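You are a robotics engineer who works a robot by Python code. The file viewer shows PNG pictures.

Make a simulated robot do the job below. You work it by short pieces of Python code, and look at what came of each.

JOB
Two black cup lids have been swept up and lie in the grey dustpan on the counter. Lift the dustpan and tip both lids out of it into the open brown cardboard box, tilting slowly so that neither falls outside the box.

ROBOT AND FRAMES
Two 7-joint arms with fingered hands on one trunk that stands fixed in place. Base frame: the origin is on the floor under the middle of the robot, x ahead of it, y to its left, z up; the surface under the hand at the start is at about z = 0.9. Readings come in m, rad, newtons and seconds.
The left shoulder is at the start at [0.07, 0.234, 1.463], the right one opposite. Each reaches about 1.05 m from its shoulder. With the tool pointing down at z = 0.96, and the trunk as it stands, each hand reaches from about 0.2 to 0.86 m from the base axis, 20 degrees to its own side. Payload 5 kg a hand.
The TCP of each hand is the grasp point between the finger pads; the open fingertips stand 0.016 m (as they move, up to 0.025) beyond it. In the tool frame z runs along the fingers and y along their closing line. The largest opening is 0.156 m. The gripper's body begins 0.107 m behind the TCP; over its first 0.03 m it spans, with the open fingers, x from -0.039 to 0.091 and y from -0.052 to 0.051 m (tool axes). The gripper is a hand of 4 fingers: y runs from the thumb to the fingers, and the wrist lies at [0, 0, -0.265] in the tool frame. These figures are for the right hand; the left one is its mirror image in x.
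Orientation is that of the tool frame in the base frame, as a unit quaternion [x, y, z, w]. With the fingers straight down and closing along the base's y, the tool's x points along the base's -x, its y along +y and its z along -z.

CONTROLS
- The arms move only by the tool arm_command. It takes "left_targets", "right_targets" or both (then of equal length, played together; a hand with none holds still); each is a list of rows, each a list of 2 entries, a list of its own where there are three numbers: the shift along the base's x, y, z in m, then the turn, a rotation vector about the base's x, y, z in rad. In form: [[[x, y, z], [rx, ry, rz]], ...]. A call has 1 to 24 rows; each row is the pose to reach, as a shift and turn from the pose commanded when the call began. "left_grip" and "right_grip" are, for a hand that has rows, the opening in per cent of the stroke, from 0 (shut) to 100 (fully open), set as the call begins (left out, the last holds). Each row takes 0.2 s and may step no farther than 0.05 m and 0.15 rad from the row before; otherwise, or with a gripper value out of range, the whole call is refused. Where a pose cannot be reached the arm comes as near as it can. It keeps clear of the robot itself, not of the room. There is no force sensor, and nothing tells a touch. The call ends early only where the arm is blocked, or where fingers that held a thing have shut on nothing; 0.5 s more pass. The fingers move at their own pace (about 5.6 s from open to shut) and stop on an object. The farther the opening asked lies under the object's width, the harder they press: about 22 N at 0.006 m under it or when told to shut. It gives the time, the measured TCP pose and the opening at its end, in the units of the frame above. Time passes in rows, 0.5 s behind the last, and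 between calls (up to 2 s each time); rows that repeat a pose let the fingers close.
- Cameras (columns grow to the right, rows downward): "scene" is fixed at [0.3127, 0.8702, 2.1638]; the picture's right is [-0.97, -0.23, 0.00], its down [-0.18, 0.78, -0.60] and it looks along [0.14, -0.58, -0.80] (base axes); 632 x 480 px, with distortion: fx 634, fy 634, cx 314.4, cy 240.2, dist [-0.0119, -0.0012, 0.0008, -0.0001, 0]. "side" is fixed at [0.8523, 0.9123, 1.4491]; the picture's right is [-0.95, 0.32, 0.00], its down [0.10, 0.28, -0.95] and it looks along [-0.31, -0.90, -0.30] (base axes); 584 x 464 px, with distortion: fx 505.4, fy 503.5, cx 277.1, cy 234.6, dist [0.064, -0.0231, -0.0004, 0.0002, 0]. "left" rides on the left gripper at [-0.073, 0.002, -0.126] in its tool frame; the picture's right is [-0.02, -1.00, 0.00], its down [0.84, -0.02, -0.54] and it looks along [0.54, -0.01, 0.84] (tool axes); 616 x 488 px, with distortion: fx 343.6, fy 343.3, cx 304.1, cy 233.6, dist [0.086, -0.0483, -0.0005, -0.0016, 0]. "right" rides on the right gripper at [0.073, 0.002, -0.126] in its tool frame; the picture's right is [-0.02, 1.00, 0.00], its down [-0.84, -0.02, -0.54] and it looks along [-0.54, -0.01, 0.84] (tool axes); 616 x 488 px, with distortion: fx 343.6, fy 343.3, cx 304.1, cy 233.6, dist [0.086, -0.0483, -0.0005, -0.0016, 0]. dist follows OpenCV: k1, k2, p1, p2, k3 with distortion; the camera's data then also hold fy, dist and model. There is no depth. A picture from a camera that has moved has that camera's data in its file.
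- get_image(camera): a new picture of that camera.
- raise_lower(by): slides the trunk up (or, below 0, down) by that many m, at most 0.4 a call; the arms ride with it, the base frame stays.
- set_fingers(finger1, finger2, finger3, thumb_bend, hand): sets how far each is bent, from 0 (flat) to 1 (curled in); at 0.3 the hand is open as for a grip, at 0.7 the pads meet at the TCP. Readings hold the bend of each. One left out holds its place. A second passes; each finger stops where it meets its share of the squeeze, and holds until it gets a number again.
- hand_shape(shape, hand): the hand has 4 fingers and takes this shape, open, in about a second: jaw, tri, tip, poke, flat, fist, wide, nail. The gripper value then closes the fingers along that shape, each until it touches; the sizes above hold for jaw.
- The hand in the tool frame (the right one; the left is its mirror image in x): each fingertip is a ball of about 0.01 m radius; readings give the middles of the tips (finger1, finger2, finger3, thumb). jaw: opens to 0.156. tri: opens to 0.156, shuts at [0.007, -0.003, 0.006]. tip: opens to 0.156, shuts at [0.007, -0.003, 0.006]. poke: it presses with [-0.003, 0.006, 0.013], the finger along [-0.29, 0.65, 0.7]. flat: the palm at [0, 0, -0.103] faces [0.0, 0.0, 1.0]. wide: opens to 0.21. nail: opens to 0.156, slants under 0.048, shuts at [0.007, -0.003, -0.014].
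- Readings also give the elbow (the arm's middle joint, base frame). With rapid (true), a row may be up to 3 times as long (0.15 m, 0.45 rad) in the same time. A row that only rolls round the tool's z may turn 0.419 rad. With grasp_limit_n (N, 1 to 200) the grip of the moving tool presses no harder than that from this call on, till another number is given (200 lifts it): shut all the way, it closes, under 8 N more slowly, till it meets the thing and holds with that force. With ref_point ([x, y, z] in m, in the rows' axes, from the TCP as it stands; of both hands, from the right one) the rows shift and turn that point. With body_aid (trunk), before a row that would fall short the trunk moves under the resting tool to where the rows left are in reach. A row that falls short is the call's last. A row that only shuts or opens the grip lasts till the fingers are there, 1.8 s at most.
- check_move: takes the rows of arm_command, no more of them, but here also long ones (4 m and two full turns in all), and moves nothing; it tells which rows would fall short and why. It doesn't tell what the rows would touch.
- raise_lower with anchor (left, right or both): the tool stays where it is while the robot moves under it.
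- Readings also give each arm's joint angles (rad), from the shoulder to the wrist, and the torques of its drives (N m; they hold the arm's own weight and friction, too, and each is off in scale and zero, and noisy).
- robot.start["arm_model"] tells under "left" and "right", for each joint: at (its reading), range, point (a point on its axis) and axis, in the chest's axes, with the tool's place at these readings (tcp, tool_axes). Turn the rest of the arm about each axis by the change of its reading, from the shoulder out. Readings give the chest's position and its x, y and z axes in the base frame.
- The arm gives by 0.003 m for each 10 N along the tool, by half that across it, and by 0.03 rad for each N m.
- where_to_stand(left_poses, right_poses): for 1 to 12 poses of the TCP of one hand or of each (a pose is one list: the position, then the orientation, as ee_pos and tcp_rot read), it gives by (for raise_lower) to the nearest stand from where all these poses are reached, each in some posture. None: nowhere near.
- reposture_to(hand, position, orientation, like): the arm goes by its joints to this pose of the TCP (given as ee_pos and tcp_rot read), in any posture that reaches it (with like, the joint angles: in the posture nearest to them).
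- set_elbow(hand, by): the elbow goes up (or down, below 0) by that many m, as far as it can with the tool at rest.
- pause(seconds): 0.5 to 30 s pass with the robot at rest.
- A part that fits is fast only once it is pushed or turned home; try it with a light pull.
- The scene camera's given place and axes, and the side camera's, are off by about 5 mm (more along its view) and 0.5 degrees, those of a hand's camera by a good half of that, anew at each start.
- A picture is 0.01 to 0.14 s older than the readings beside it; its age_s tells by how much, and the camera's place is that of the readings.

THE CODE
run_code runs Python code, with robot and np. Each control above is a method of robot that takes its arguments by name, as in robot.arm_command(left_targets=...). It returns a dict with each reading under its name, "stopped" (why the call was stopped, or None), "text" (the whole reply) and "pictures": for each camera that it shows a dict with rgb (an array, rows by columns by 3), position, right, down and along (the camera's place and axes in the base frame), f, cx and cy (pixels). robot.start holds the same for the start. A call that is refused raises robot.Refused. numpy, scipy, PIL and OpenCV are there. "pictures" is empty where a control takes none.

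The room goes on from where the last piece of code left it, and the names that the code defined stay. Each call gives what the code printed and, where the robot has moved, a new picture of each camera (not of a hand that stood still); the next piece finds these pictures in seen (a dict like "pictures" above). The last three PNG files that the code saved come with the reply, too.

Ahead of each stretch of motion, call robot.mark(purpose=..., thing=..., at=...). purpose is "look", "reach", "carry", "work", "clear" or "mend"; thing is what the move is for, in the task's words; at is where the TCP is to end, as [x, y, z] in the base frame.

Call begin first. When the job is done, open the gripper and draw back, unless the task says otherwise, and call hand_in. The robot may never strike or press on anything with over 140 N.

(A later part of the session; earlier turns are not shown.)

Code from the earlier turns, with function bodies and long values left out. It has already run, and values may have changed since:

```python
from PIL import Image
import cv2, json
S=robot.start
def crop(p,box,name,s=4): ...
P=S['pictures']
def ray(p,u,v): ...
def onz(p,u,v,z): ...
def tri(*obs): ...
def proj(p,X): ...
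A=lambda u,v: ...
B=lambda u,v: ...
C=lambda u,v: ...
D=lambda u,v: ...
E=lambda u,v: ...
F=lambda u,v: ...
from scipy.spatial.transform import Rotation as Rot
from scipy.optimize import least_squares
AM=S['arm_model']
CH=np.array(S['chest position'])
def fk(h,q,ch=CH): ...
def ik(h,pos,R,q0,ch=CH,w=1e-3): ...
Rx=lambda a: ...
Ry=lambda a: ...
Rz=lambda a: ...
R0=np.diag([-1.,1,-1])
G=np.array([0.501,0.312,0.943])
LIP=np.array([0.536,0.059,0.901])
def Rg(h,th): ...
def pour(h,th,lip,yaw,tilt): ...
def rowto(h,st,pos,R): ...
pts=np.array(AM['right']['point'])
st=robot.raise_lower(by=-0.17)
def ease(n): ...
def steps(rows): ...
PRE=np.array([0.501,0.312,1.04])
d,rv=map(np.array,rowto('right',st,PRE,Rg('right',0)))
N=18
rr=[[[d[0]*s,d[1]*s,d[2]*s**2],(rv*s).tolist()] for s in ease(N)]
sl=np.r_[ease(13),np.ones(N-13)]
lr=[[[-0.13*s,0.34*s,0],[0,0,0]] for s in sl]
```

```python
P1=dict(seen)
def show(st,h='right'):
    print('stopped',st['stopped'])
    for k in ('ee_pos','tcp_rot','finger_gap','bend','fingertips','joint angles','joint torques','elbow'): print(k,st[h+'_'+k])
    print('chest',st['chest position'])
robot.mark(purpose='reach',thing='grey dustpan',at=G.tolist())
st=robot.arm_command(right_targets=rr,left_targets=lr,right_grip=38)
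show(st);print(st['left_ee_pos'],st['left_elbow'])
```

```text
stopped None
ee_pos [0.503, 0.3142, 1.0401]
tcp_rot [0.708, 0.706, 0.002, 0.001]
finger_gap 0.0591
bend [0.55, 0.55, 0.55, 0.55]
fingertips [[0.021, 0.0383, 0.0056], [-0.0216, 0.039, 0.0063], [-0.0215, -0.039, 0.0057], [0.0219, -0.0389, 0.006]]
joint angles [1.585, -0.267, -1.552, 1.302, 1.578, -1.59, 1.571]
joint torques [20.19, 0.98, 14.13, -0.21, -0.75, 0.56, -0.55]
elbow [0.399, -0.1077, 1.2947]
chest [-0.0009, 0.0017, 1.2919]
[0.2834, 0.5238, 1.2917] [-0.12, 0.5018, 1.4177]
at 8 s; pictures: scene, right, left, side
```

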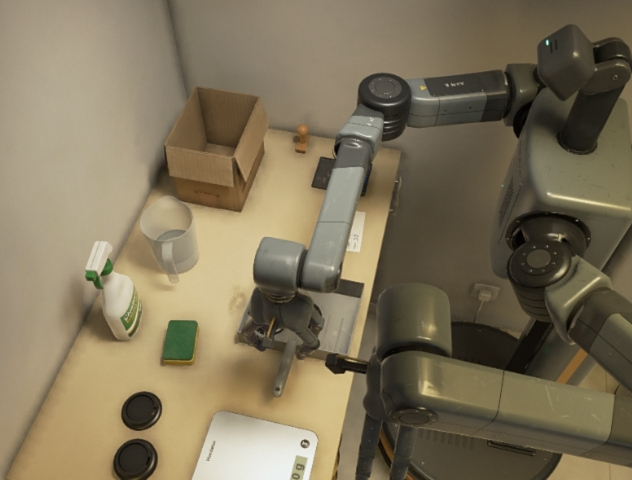

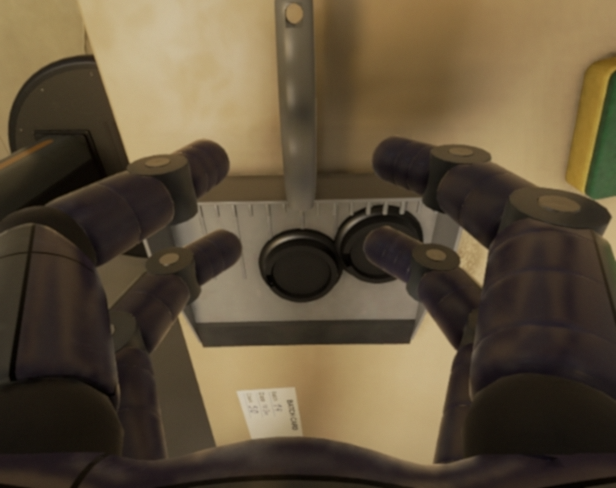

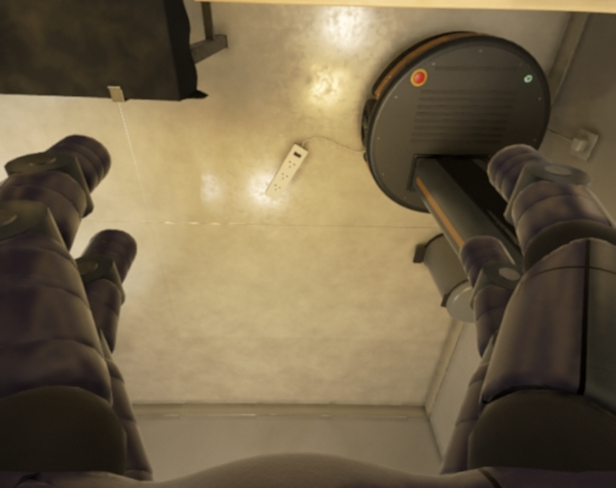

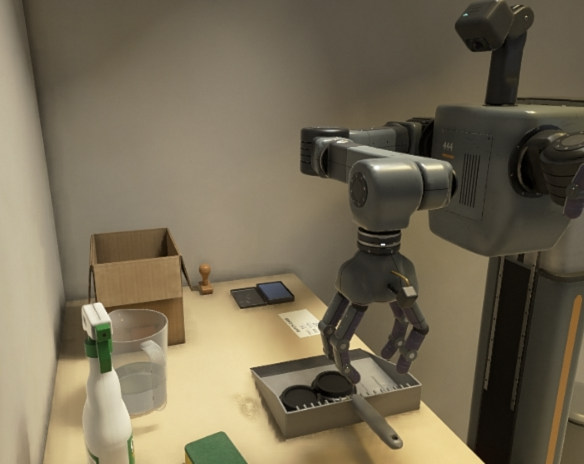

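```python
P2=dict(seen)
def avg(cam,n=6):
    ps=[robot.get_image(camera=cam)['pictures'][cam] for _ in range(n)]
    p=dict(ps[-1]);p['rgb']=np.mean([q['rgb'].astype(float) for q in ps],0).round().astype(np.uint8);return p
P2['right']=avg('right',3);P2['side']=avg('side',3)
crop(P2['right'],(180,0,440,240),'a.png',4)
crop(P2['side'],(305,330,435,460),'b.png',8)
crop(P2['right'],(140,170,470,370),'c.png',4)
print({k:v for k,v in P2['right'].items() if k!='rgb'})
```

```text
{'position': array([0.5034, 0.3866, 1.1655]), 'right': array([ 0.9997, -0.0261,  0.0026]), 'down': array([-0.0232, -0.8374,  0.5461]), 'along': array([-0.0121, -0.5459, -0.8378]), 'f': 343.6, 'cx': 304.1, 'cy': 233.6, 'fy': 343.3, 'dist': array([ 0.086 , -0.0483, -0.0005, -0.0016,  0.    ]), 'model': 'radial', 'age_s': 0.027}
at 8 s; pictures: a.png, b.png, c.png
```

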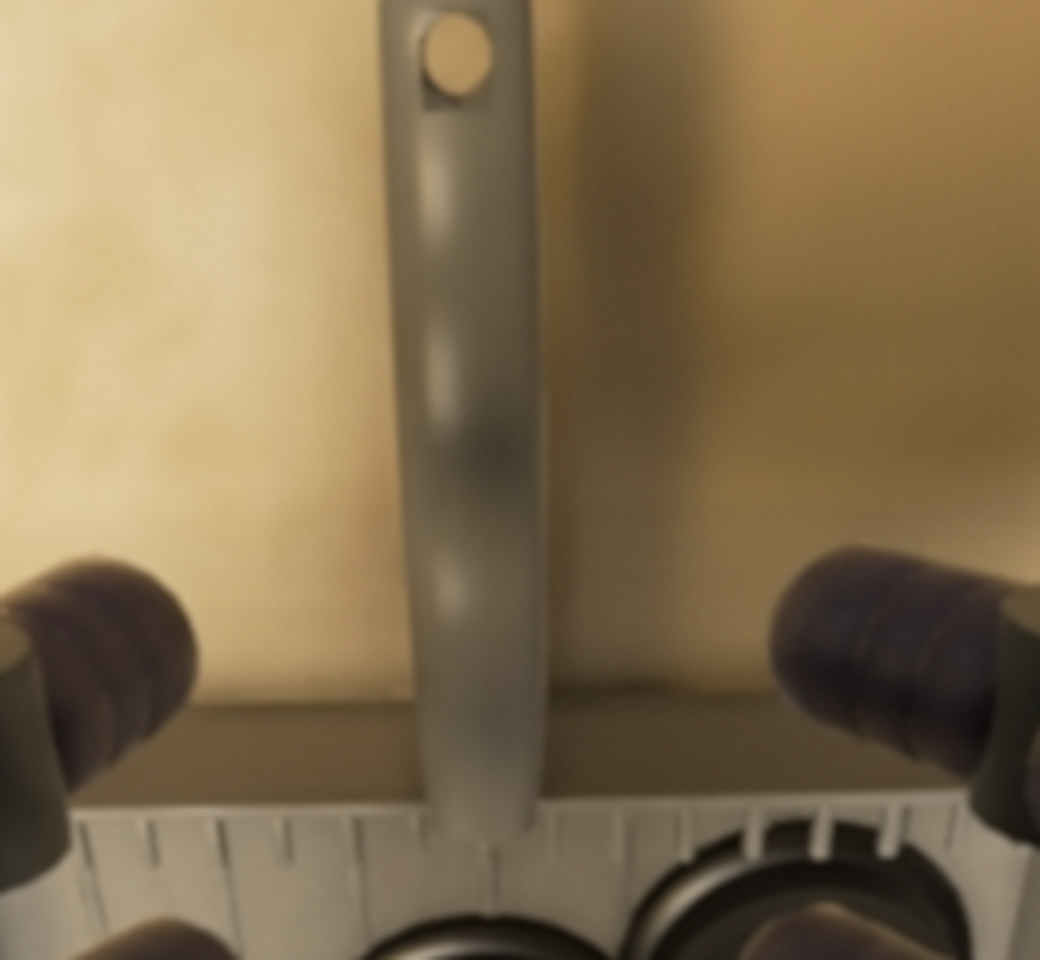

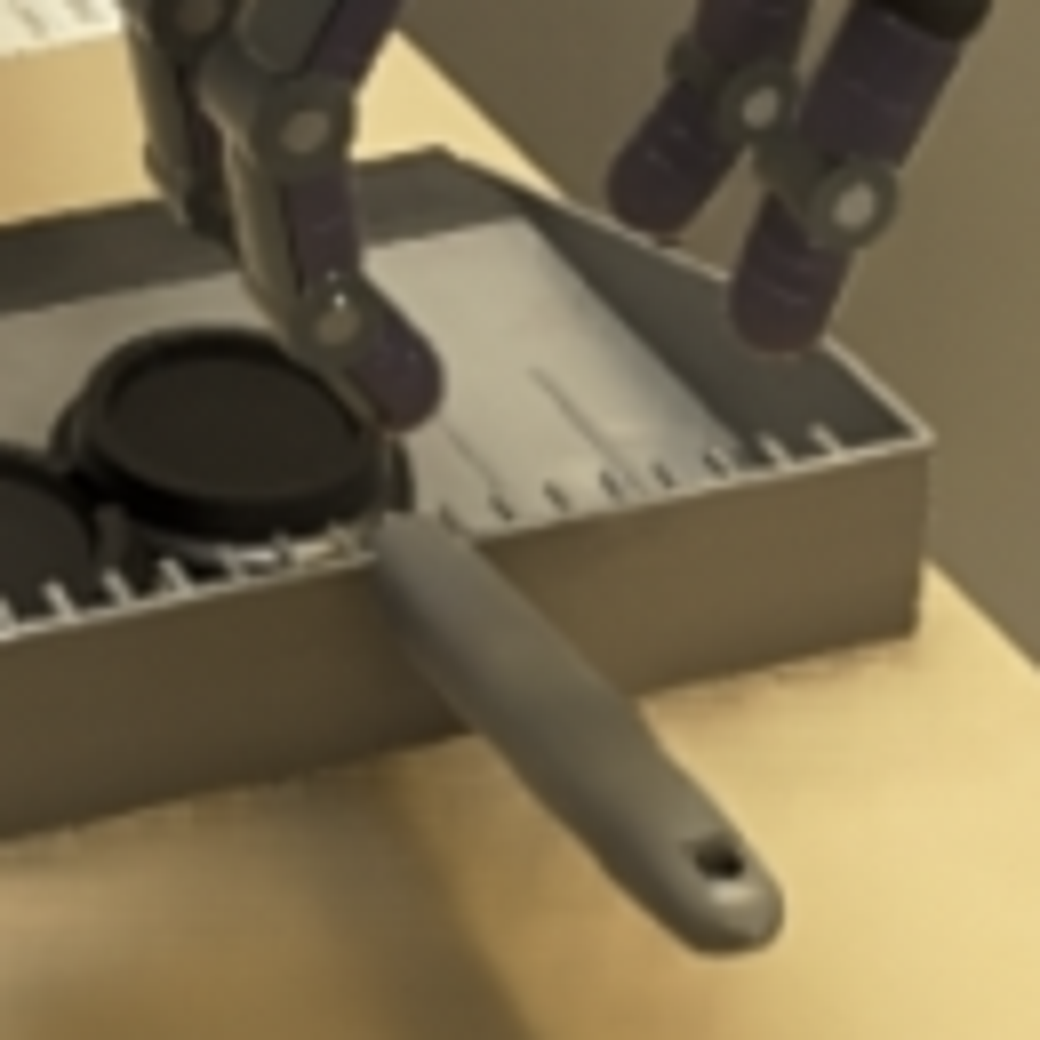

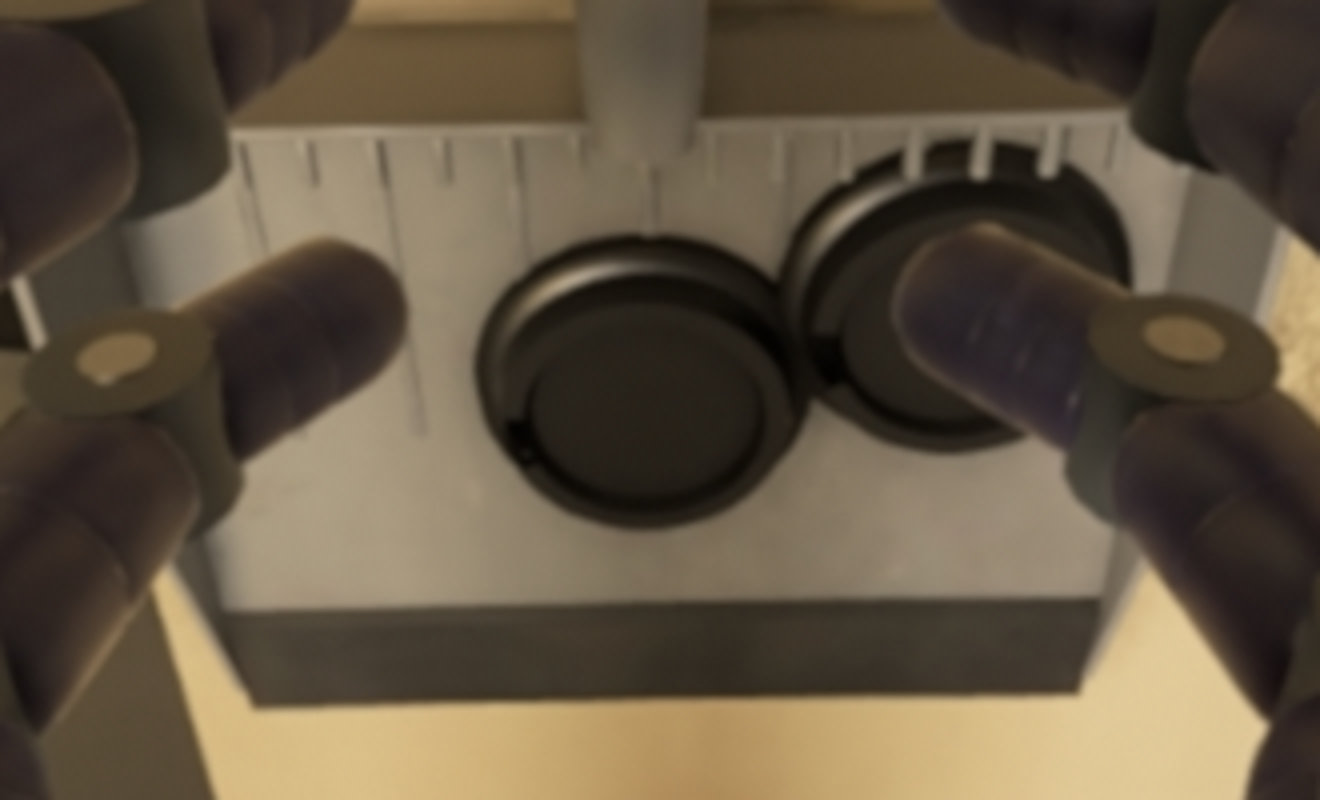

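```python
def px(o,s): return lambda u,v:(o[0]+(u+.5)/s-.5,o[1]+(v+.5)/s-.5)
a_=px((220,245),6);b_=px((240,330),5);c_=px((140,70),6);d_=px((70,210),6);e_=px((60,10),4);f_=px((200,0),5)
ra=px((180,0),4);sb=px((305,330),8);rc=px((140,170),4)
views={'sc':('scene',P['scene']),'si':('side',P['side']),'r0':('right',P['right']),'r1':('right',P1['right']),'r2':('right',P2['right']),'l0':('left',P['left']),'l1':('left',P1['left'])}
obs={
'lipfar':{'sc':a_(277,115),'si':b_(52,190),'r2':rc(1080,693)},
'lipnear':{'sc':a_(866,231),'si':b_(602,91),'r2':rc(253,709),'l0':f_(853,407),'l1':(390,102)},
'btfar':{'sc':a_(106,522),'si':b_(235,416)},
'btnear':{'sc':a_(772,657),'si':b_(907,272),'l0':f_(252,418)},
'bbfar':{'sc':a_(117,580),'si':b_(228,547)},
'bbnear':{'sc':a_(762,718),'si':b_(897,396)},
'hole':{'sc':a_(345,866),'si':sb(718,858),'r2':ra(457,58)},
'rim1':{'sc':c_(714,160),'si':d_(585,108),'r0':e_(84,238)},
'rim2':{'sc':c_(560,522),'si':d_(660,272),'r0':e_(895,232),'r1':(272,107)},
'rim3':{'sc':c_(156,452),'si':d_(135,328),'r0':e_(922,778),'r1':(283,289)},
'rim4':{'sc':(196,88),'si':d_(138,150),'r0':e_(278,788)},
'bot':{'sc':c_(607,853),'si':d_(692,796),'r0':e_(922,153),'r1':(286,64)},
}
Rt=Rot.from_quat(st['right_tcp_rot']).as_matrix();tips=np.array(st['right_fingertips'])@Rt.T+st['right_ee_pos']
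known=[(tips[0],{'si':sb(393,383),'r2':ra(865,640)}),(tips[3],{'si':sb(778,305),'r2':ra(103,652)}),(tips[2],{'si':sb(657,190),'r2':rc(330,312)}),(tips[1],{'r2':rc(970,302)})]
cams=['scene','side','right','left']
def corr(p,x):
    M=np.stack([p['right'],p['down'],p['along']],1);q=dict(p)
    q['position']=np.array(p['position'])+M@x[:3];M2=M@Rot.from_rotvec(x[3:]).as_matrix()
    q['right'],q['down'],q['along']=M2.T;return q
names=list(obs);X0=np.array([tri(*[(views[v][1],*uv) for v,uv in obs[n].items()])[0] for n in names])
def res(z):
    c=z[:24].reshape(4,6);X=z[24:-1].reshape(-1,3);r=[]
    V={v:corr(p,c[cams.index(k)]) for v,(k,p) in views.items()}
    for n,x in zip(names,X):
        for v,uv in obs[n].items(): r+=list((proj(V[v],x)[0]-uv)/0.6)
        if n in('bbfar','bbnear','bot'): r.append((x[2]-z[-1])/.001)
        if n in('lipfar','lipnear'): r.append((x[2]-z[-1]-.001)/.001)
    for x,o in known:
        for v,uv in o.items(): r+=list((proj(V[v],x)[0]-uv)/(0.8 if v=='si' else 2.5))
    for i in range(4):
        k=1 if i<2 else .55
        r+=list(c[i]/(k*np.array([.004,.004,.007,.007,.007,.007])))
    return np.array(r)
sol=least_squares(res,np.r_[np.zeros(24),X0.ravel(),.9])
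CC=dict(zip(cams,sol.x[:24].reshape(4,6)));XP=dict(zip(names,sol.x[24:-1].reshape(-1,3)))
print(CC,'table',sol.x[-1],'rms',np.sqrt((sol.fun**2).mean()))
for n in names: print(n,XP[n])
r2=corr(P2['right'],CC['right']);si=corr(P2['side'],CC['side']);sc=corr(P['scene'],CC['scene'])
for v,ul,ur in ((60,380,535),(250,390,541),(450,402,549),(600,410,550),(720,417,547),(790,425,541)):
    a=onz(r2,*ra(ul,v),.947);b=onz(r2,*ra(ur,v),.947);print('handle',(a+b)/2,np.linalg.norm(a-b).round(4))
def onx(p,u,v,x):
    o,d=ray(p,u,v);return o+d*(x-o[0])/d[0]
for uv in ((470,545),(560,630),(640,712),(700,790),(775,880)): print('upper',onx(si,*sb(*uv),XP['hole'][0]))
for uv in ((405,640),(470,725),(540,800),(610,875),(690,948)): print('lower',onx(si,*sb(*uv),XP['hole'][0]))
print('lids',[onz(r2,*rc(*uv),.906) for uv in ((476,370),(810,380),(780,290),(1133,280))])
```

```text
{'scene': array([ 0.0004,  0.0012,  0.0002, -0.0034,  0.0015, -0.0011]), 'side': array([-0.0006,  0.0003,  0.009 ,  0.0017, -0.0025, -0.0024]), 'right': array([ 0.0026, -0.    , -0.0045, -0.0032, -0.0023, -0.0049]), 'left': array([ 0.0005, -0.0008,  0.0009,  0.0022,  0.0032,  0.0013])} table 0.9008738349443016 rms 0.528456501872467
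lipfar [0.6204 0.059  0.9016]
lipnear [0.38   0.0581 0.902 ]
btfar [0.6211 0.2729 0.9488]
btnear [0.3785 0.2707 0.9487]
bbfar [0.6226 0.2716 0.9006]
bbnear [0.3792 0.2715 0.9008]
hole [0.5005 0.3841 0.9602]
rim1 [ 0.7272 -0.2967  1.1006]
rim2 [ 0.7272 -0.0812  1.1024]
rim3 [ 0.8929 -0.0828  1.1006]
rim4 [ 0.895  -0.2986  1.097 ]
bot [ 0.7273 -0.0814  0.9014]
handle [0.5001 0.3835 0.947 ] 0.0207
handle [0.5003 0.3612 0.947 ] 0.0217
handle [0.5008 0.3337 0.947 ] 0.0229
handle [0.5008 0.3099 0.947 ] 0.0232
handle [0.5005 0.2884 0.947 ] 0.0227
handle [0.5002 0.2748 0.947 ] 0.0209
upper [0.5005 0.2933 0.9632]
upper [0.5005 0.3283 0.9681]
upper [0.5005 0.3572 0.9708]
upper [0.5005 0.3778 0.9696]
upper [0.5005 0.402  0.9696]
lower [0.5005 0.2691 0.9246]
lower [0.5005 0.297  0.9244]
lower [0.5005 0.3248 0.9278]
lower [0.5005 0.3508 0.9309]
lower [0.5005 0.3782 0.9367]
lids [array([0.4567, 0.1842, 0.906 ]), array([0.5376, 0.1793, 0.906 ]), array([0.5297, 0.2061, 0.906 ]), array([0.6105, 0.2072, 0.906 ])]
at 8 s; pictures: none, as the robot has not moved
```

```python
def overlay(p,box,s,curves,name):
    im=np.array(Image.fromarray(p['rgb']).crop(box).resize(((box[2]-box[0])*s,(box[3]-box[1])*s),Image.BICUBIC))
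    for X,col in curves:
        uv=(proj(p,np.array(X,float))-box[:2]+.5)*s-.5
        cv2.polylines(im,[uv.round().astype(np.int32)],False,col,1,cv2.LINE_AA)
    Image.fromarray(im).save(name)
zc=lambda y:0.944+0.113*(y-0.295)
t=np.linspace(0,2*np.pi,40)
cur=[(np.c_[0.5005+0.0115*np.cos(t),y+0*t,zc(y)+0.0105*np.sin(t)],(255,0,0)) for y in (0.291,0.313,0.335,0.357)]
overlay(si,(335,380,415,455),12,cur,'a.png')
TH=-7
RG=Rg('right',TH)
G=np.array([0.5005,0.313,zc(0.313)-0.001])-0.006*RG[:,2];LIP=np.array([0.534,0.0585,0.902])
print(G,RG)
rows=[rowto('right',st,G,RG),rowto('right',st,G+[0,-.02,.08],RG),rowto('right',st,G+[0.04,-.12,.22],Rx(-4)@RG)]+[rowto('right',st,*pour('right',TH,(0.803,-0.14,1.125),12,t)) for t in (0,15,30,40,50,55)]
print(robot.check_move(right_targets=rows)['text'])
```

```text
[0.5005 0.3123 0.951 ] [[-0.      1.      0.    ]
 [ 0.9925  0.      0.1219]
 [ 0.1219  0.     -0.9925]]
every row is in reach
right fingertips at the last pose, as now bent (base frame): [[0.782, -0.022, 1.378], [0.786, -0.042, 1.339], [0.71, -0.058, 1.339], [0.706, -0.038, 1.378]]
at 8 s; pictures: scene, side, a.png
```

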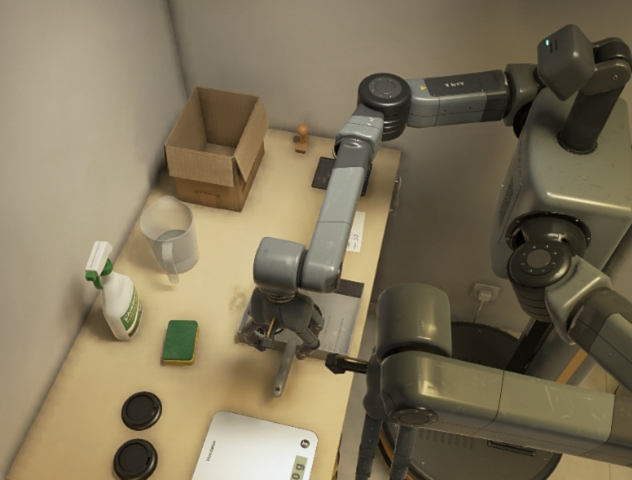

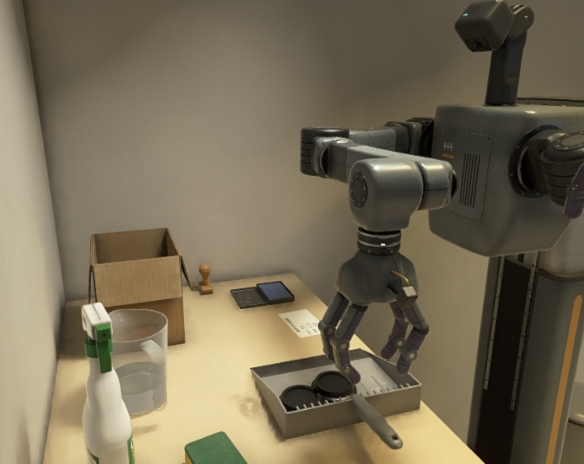

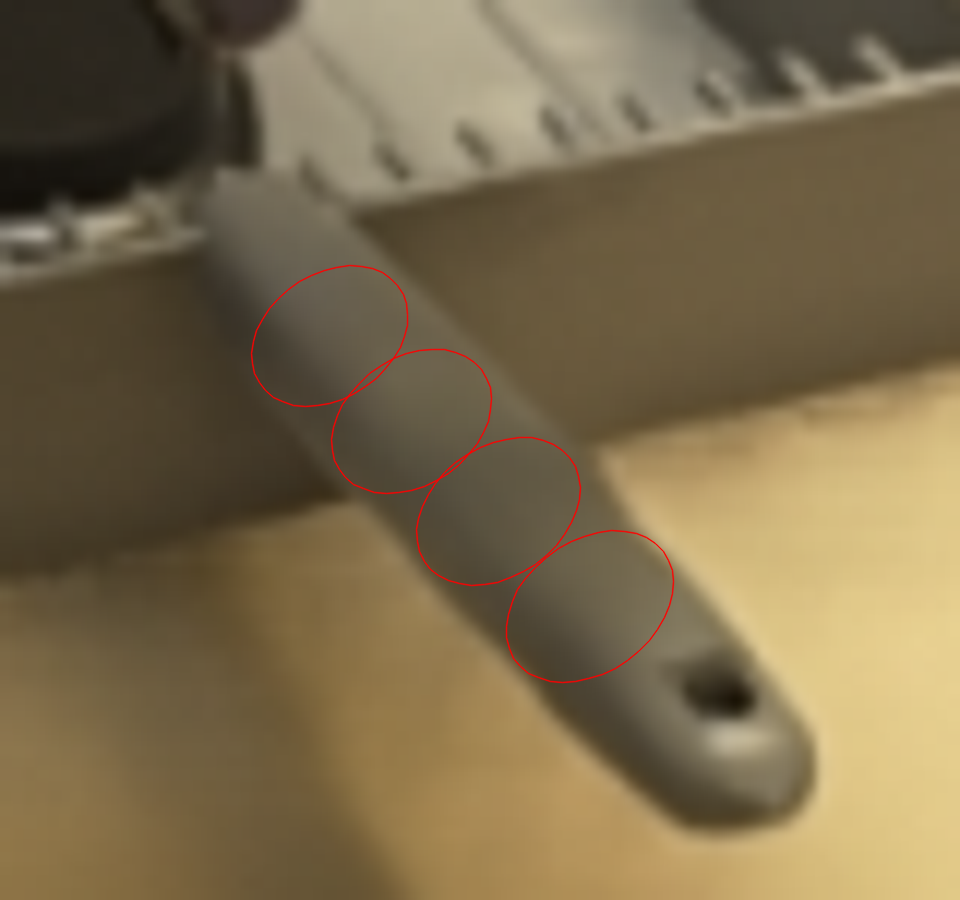

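```python
d,rv=map(np.array,rowto('right',st,G,RG))
rr=[[(d*s).tolist(),(rv*min(1,1.4*s)).tolist()] for s in ease(7)]
robot.mark(purpose='reach',thing='grey dustpan',at=G.tolist())
st=robot.arm_command(right_targets=rr,right_grip=24);show(st)
Rt=Rot.from_quat(st['right_tcp_rot']).as_matrix();tips=np.array(st['right_fingertips'])@Rt.T+st['right_ee_pos'];print(tips,zc(tips[:,1]))
p=avg('side',2);crop(p,(305,330,435,460),'b.png',8)
```

```text
stopped None
ee_pos [0.4993, 0.311, 0.9507]
tcp_rot [0.706, 0.705, 0.042, -0.046]
finger_gap 0.0377
bend [0.61, 0.61, 0.61, 0.6]
fingertips [[0.0221, 0.0274, 0.0066], [-0.0215, 0.0277, 0.0058], [-0.0223, -0.0273, 0.0055], [0.0213, -0.0285, 0.0059]]
joint angles [1.461, -0.161, -1.651, 1.424, 1.475, -1.368, 1.593]
joint torques [21.13, 0.17, 13.67, 2.2, -0.69, 0.85, -0.3]
elbow [0.4114, -0.1436, 1.2511]
chest [0.0004, -0.0002, 1.2894]
[[0.5267 0.3337 0.9467]
 [0.5269 0.2904 0.9421]
 [0.4719 0.2896 0.9426]
 [0.4708 0.3329 0.9477]] [0.9484 0.9435 0.9434 0.9483]
at 10 s; pictures: scene, right, side, b.png
```

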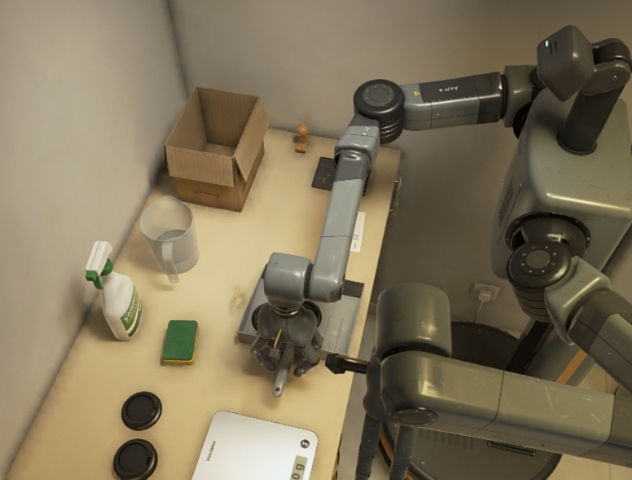

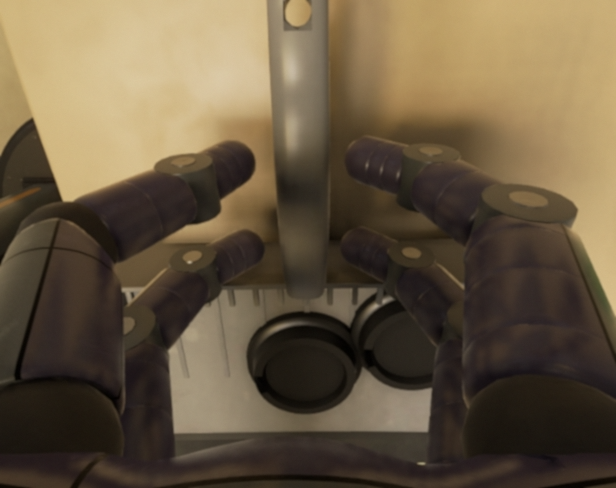

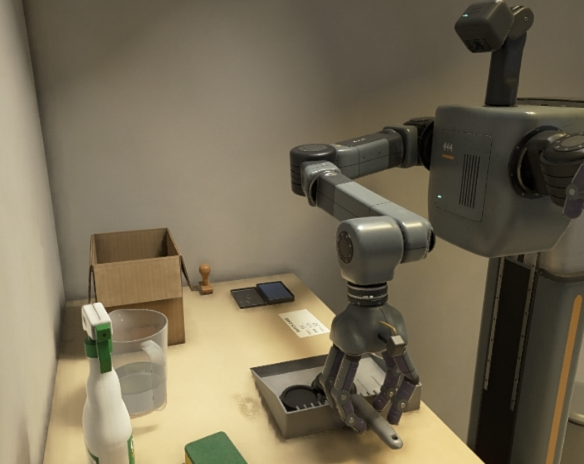

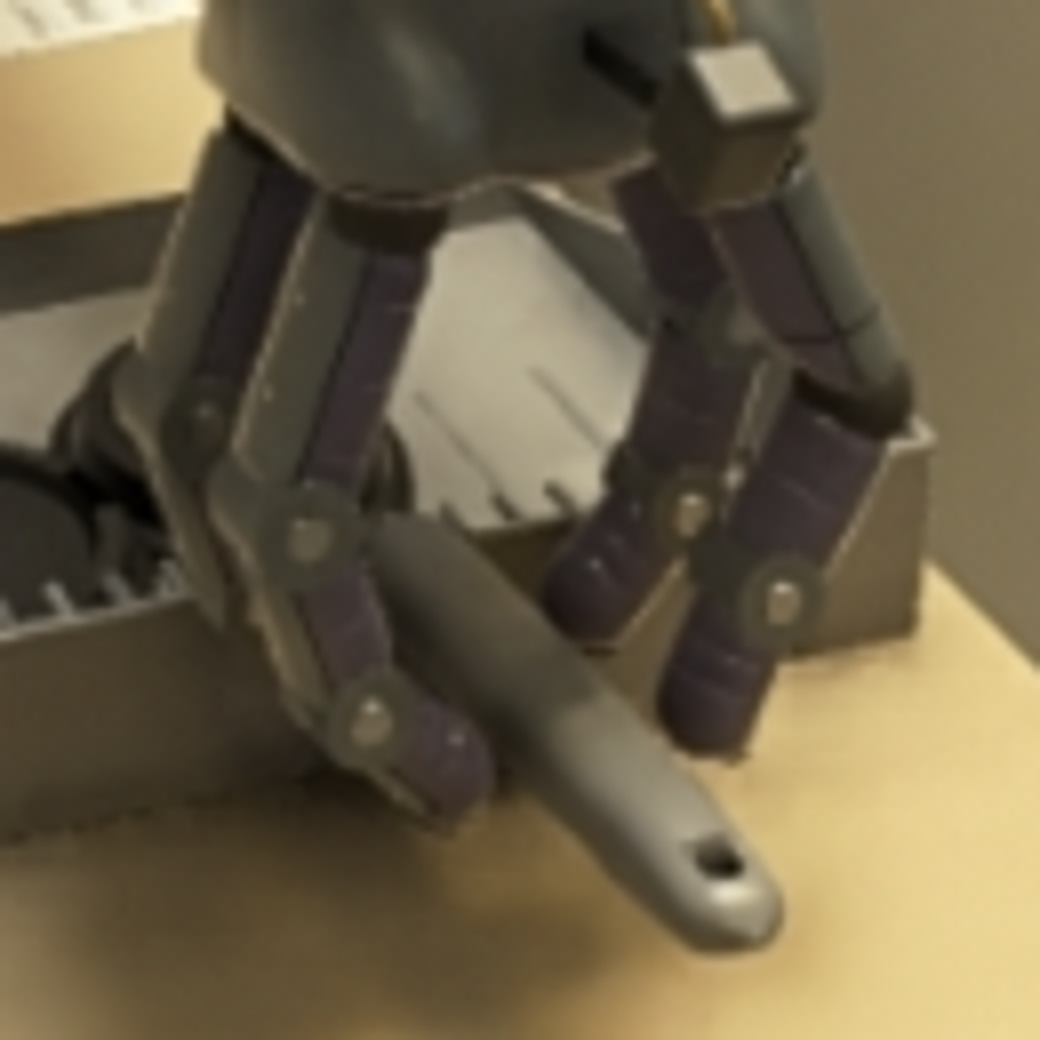

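```python
P3=dict(seen);st_open=st
robot.mark(purpose='reach',thing='grey dustpan',at=G.tolist())
st=robot.arm_command(right_targets=[[[0,0,0],[0,0,0]]],right_grip=0);show(st);print(st['clock'])
p=avg('side',2);crop(p,(305,330,435,460),'b.png',8)
```

```text
stopped None
ee_pos [0.4998, 0.3106, 0.9508]
tcp_rot [0.707, 0.705, 0.043, -0.046]
finger_gap 0.0195
bend [0.66, 0.66, 0.66, 0.65]
fingertips [[0.0226, 0.017, 0.0061], [-0.0214, 0.0173, 0.0059], [-0.022, -0.0181, 0.0057], [0.0216, -0.0185, 0.0054]]
joint angles [1.461, -0.159, -1.651, 1.426, 1.475, -1.367, 1.593]
joint torques [20.44, 0.52, 14.53, 1.44, -0.53, 0.73, -0.39]
elbow [0.4101, -0.1446, 1.25]
chest [0.0005, -0.0001, 1.2894]
11.8
at 12 s; pictures: scene, right, side, b.png
```

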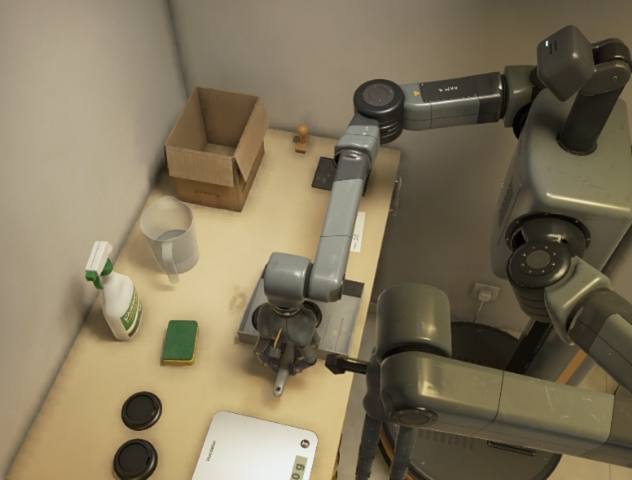

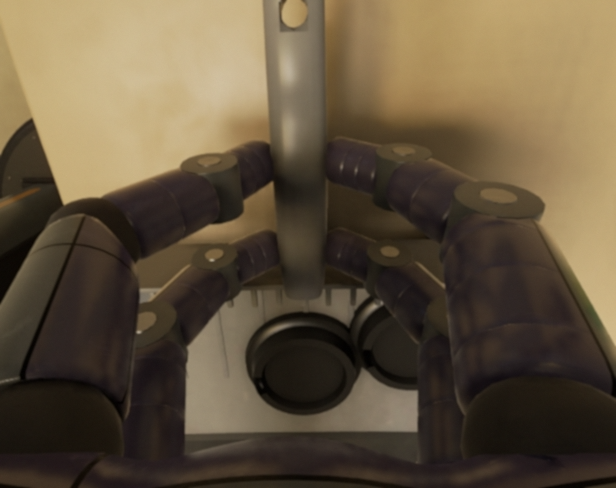

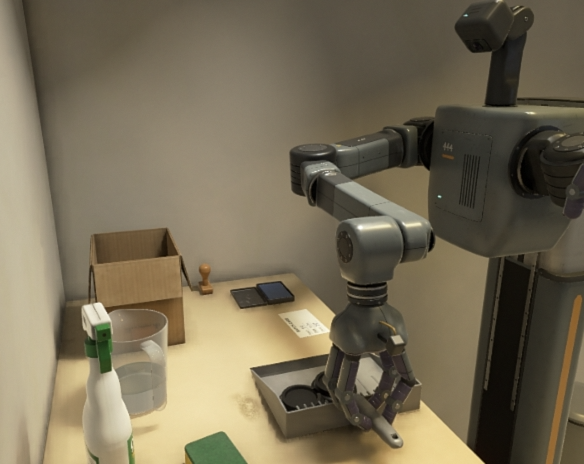

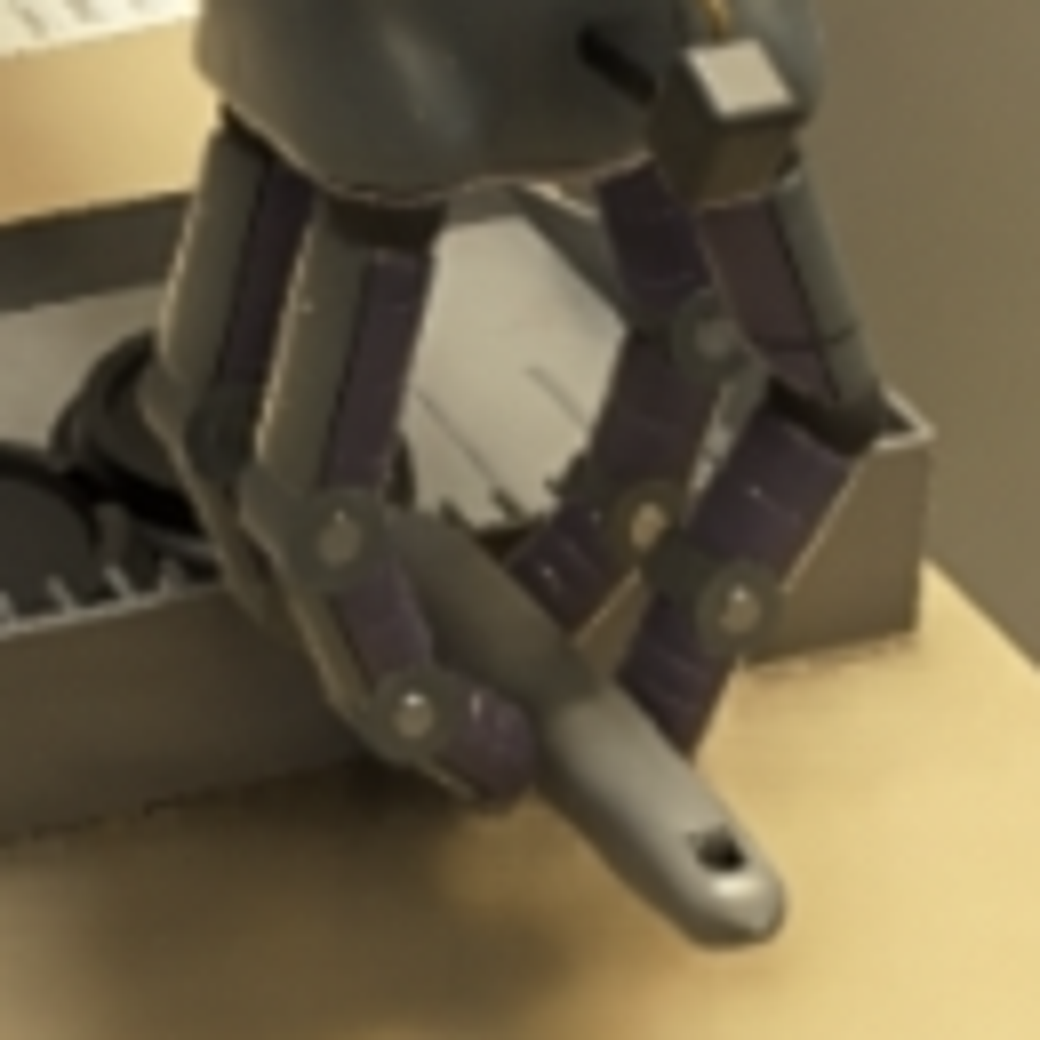

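```python
P4=dict(seen);st_g=st
G=np.array([0.4996,0.3108,0.9508])
cmd=[G.copy(),RG.copy()]
def mk(poses): return [[(np.array(p)-cmd[0]).tolist(),Rot.from_matrix(R@cmd[1].T).as_rotvec().tolist()] for p,R in poses]
def go(poses,**k):
    rows=mk(poses);print('steps',steps(rows))
    s=robot.arm_command(right_targets=rows,**k);cmd[0],cmd[1]=np.array(poses[-1][0]),poses[-1][1];show(s);print('cmd',cmd[0]);return s
LP=np.array([0.803,-0.14,1.13]);YAW=12
robot.mark(purpose='carry',thing='grey dustpan with the two lids',at=pour('right',TH,LP,YAW,0)[0].tolist())
st=go([(G+np.array([0,0,.035])*s,Rx(-3*s)@RG) for s in ease(6)])
p=avg('side',2);crop(p,(240,300,440,464),'b.png',5)
```

```text
steps (np.float64(0.008750000000000036), 0.013089969389957464)
stopped None
ee_pos [0.4984, 0.3119, 0.9869]
tcp_rot [0.704, 0.709, 0.024, -0.026]
finger_gap 0.0197
bend [0.67, 0.66, 0.66, 0.65]
fingertips [[0.0226, 0.017, 0.0061], [-0.0214, 0.0173, 0.0059], [-0.022, -0.0171, 0.0066], [0.0216, -0.0185, 0.0054]]
joint angles [1.513, -0.201, -1.616, 1.386, 1.525, -1.457, 1.583]
joint torques [21.9, -0.32, 13.08, 1.11, -0.77, 0.07, -0.35]
elbow [0.4036, -0.1311, 1.2703]
chest [0.0013, 0.0008, 1.2924]
cmd [0.4996 0.3108 0.9858]
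at 13 s; pictures: scene, right, side, b.png
```

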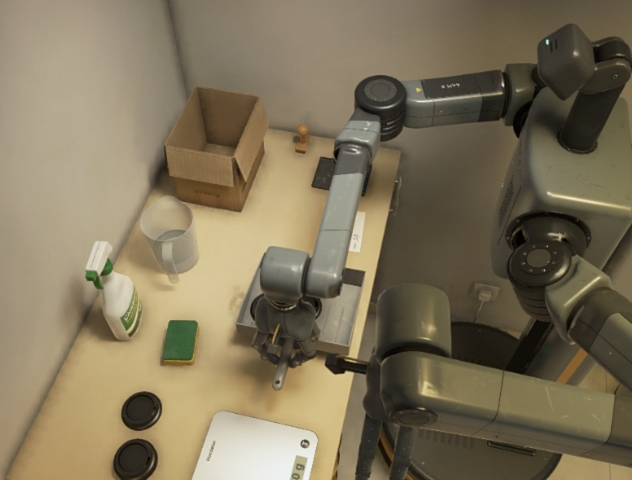

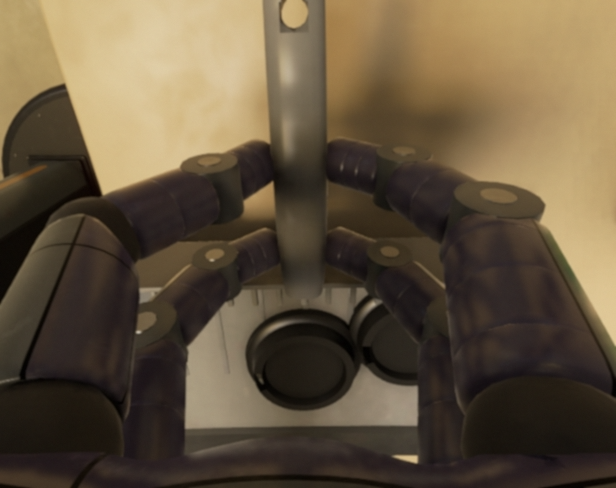

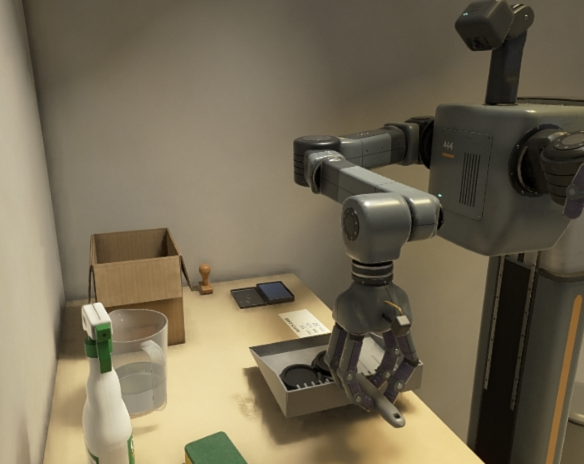

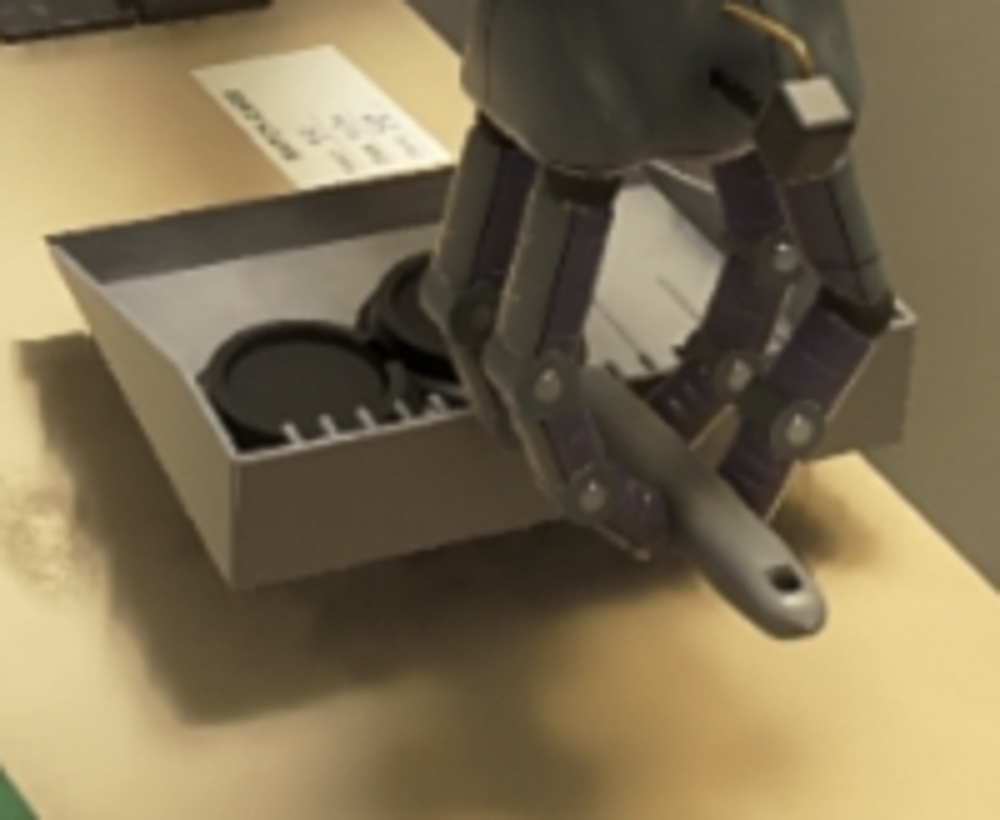

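```python
P5=dict(seen)
def lipedge(p):
    g=p['rgb'][405:445,195:215].astype(float).mean((1,2));d=-np.diff(g);i=d.argmax();w=d[max(i-2,0):i+3];return 405.5+(w*np.arange(max(i-2,0),max(i-2,0)+len(w))).sum()/w.sum()
now=avg('right',1)
e=[lipedge(P4['right']),lipedge(P5['right']),lipedge(now)];print(e)
pe,Re=pour('right',TH,(0.803,-0.14,1.15),YAW,-3)
p0=cmd[0].copy();c1=p0+[0,-0.01,0.19];c2=np.array([0.53,0.27,pe[2]+.01])
poses=[]
for s in ease(24):
    p=(1-s)**3*p0+3*s*(1-s)**2*c1+3*s*s*(1-s)*c2+s**3*pe
    poses.append((p,Rz(YAW*s*s)@Rx(-3)@RG))
for p,R in poses[::3]: print(p,'corner',p+R@RG.T@(XP['lipfar']-G))
c=robot.check_move(right_targets=mk(poses))['text'];print(c,steps(mk(poses)))
if abs(e[2]-e[1])<1.5 and c.startswith('every row'):
    robot.mark(purpose='carry',thing='grey dustpan with the two lids',at=pe.tolist())
    st=go(poses)
    print(lipedge(avg('right',1)))
```

```text
[np.float64(433.09077579312185), np.float64(427.7237845567207), np.float64(427.73460190285425)]
[0.4996 0.3107 0.9882] corner [0.6204 0.0566 0.9523]
[0.5    0.3085 1.0217] corner [0.6211 0.0545 0.9858]
[0.504  0.3017 1.0788] corner [0.6268 0.0486 1.0428]
[0.5185 0.2852 1.134 ] corner [0.6465 0.0347 1.0981]
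[0.5514 0.2528 1.1702] corner [0.6889 0.0074 1.1342]
[0.6039 0.204  1.1853] corner [ 0.7537 -0.0341  1.1493]
[0.6635 0.1497 1.1875] corner [ 0.8252 -0.0806  1.1516]
[0.707  0.1103 1.186 ] corner [ 0.8764 -0.1143  1.1501]
every row is in reach
right fingertips at the last pose, as now bent (base frame): [[0.728, 0.127, 1.182], [0.737, 0.084, 1.179], [0.704, 0.077, 1.179], [0.694, 0.12, 1.183]] (np.float64(0.02730365478968209), 0.017707405086575825)
steps (np.float64(0.02730365478968209), 0.017707405086575825)
stopped None
ee_pos [0.7166, 0.1019, 1.1854]
tcp_rot [0.627, 0.778, 0.021, -0.027]
finger_gap 0.0198
bend [0.67, 0.66, 0.66, 0.65]
fingertips [[0.0226, 0.017, 0.0061], [-0.0214, 0.0173, 0.0059], [-0.022, -0.0171, 0.0066], [0.0216, -0.0185, 0.0054]]
joint angles [1.719, 0.023, -1.377, 1.014, 1.646, -1.77, 0.806]
joint torques [27.05, 3.5, 11.94, 1.04, -0.77, 0.31, -0.43]
elbow [0.4189, -0.2126, 1.3501]
chest [0.0014, 0.0005, 1.292]
cmd [0.7164 0.1018 1.1855]
427.61977715877435
at 19 s; pictures: scene, right, side
```

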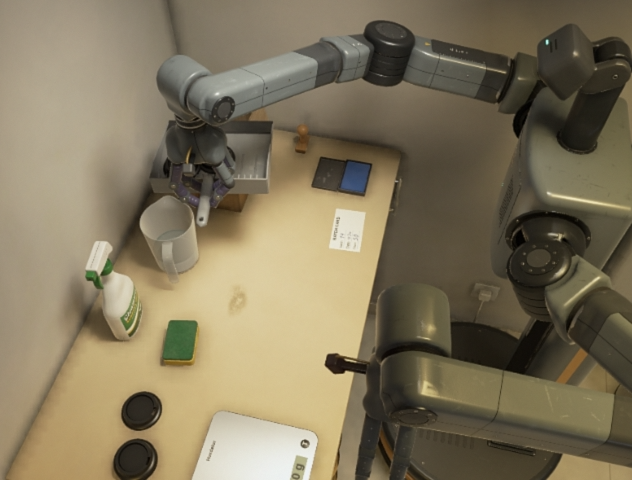

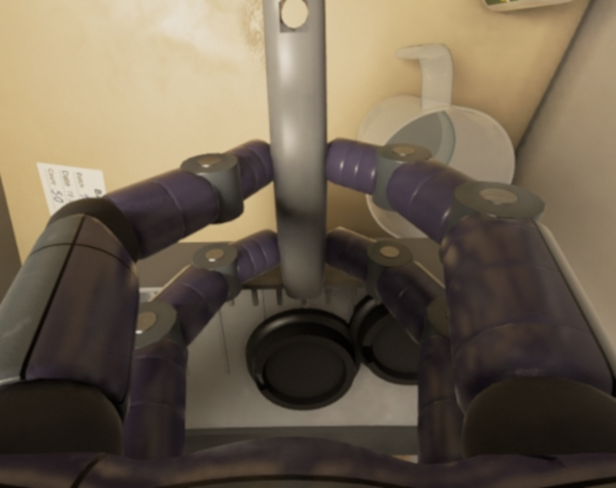

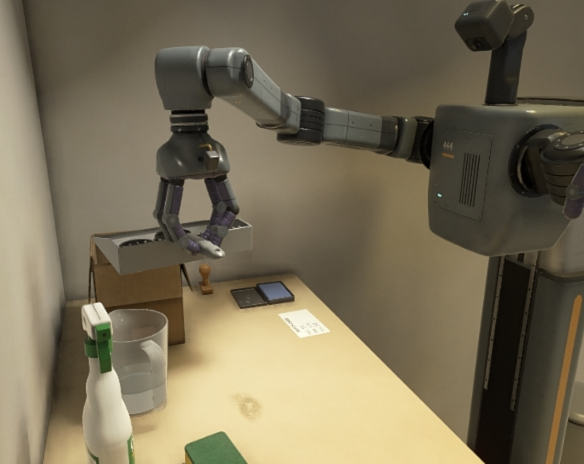

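```python
P6=dict(seen)
sc=corr(avg('scene',2),CC['scene']);si=corr(avg('side',2),CC['side'])
def panpt(X,st,sag=1.5):
    R=Rot.from_quat(st['right_tcp_rot']).as_matrix()
    return np.array(st['right_ee_pos'])+(np.atleast_2d(X)-G)@(R@RG.T@Rx(sag)).T
def curves(st):
    out=panpt([XP[k] for k in ('lipfar','lipnear','bbnear','btnear','btfar','bbfar','lipfar')],st)
    return [(out,(255,0,0)),([XP['rim%d'%i] for i in (1,2,3,4,1)],(0,255,0))]
print(curves(st)[0][0])
print('exits',panpt([[0.497,0.0585,0.902],[0.570,0.0585,0.902]],st))
overlay(sc,(135,75,295,235),6,curves(st),'a.png');overlay(si,(75,190,275,320),5,curves(st),'b.png')
```

```text
[[ 0.8884 -0.1198  1.143 ]
 [ 0.6536 -0.1717  1.1437]
 [ 0.6076  0.0365  1.1366]
 [ 0.6068  0.0369  1.1846]
 [ 0.8434  0.0907  1.1843]
 [ 0.8453  0.0884  1.1362]
 [ 0.8884 -0.1198  1.143 ]]
exits [[ 0.7679 -0.1464  1.1436]
 [ 0.8392 -0.1309  1.1435]]
at 19 s; pictures: a.png, b.png
```

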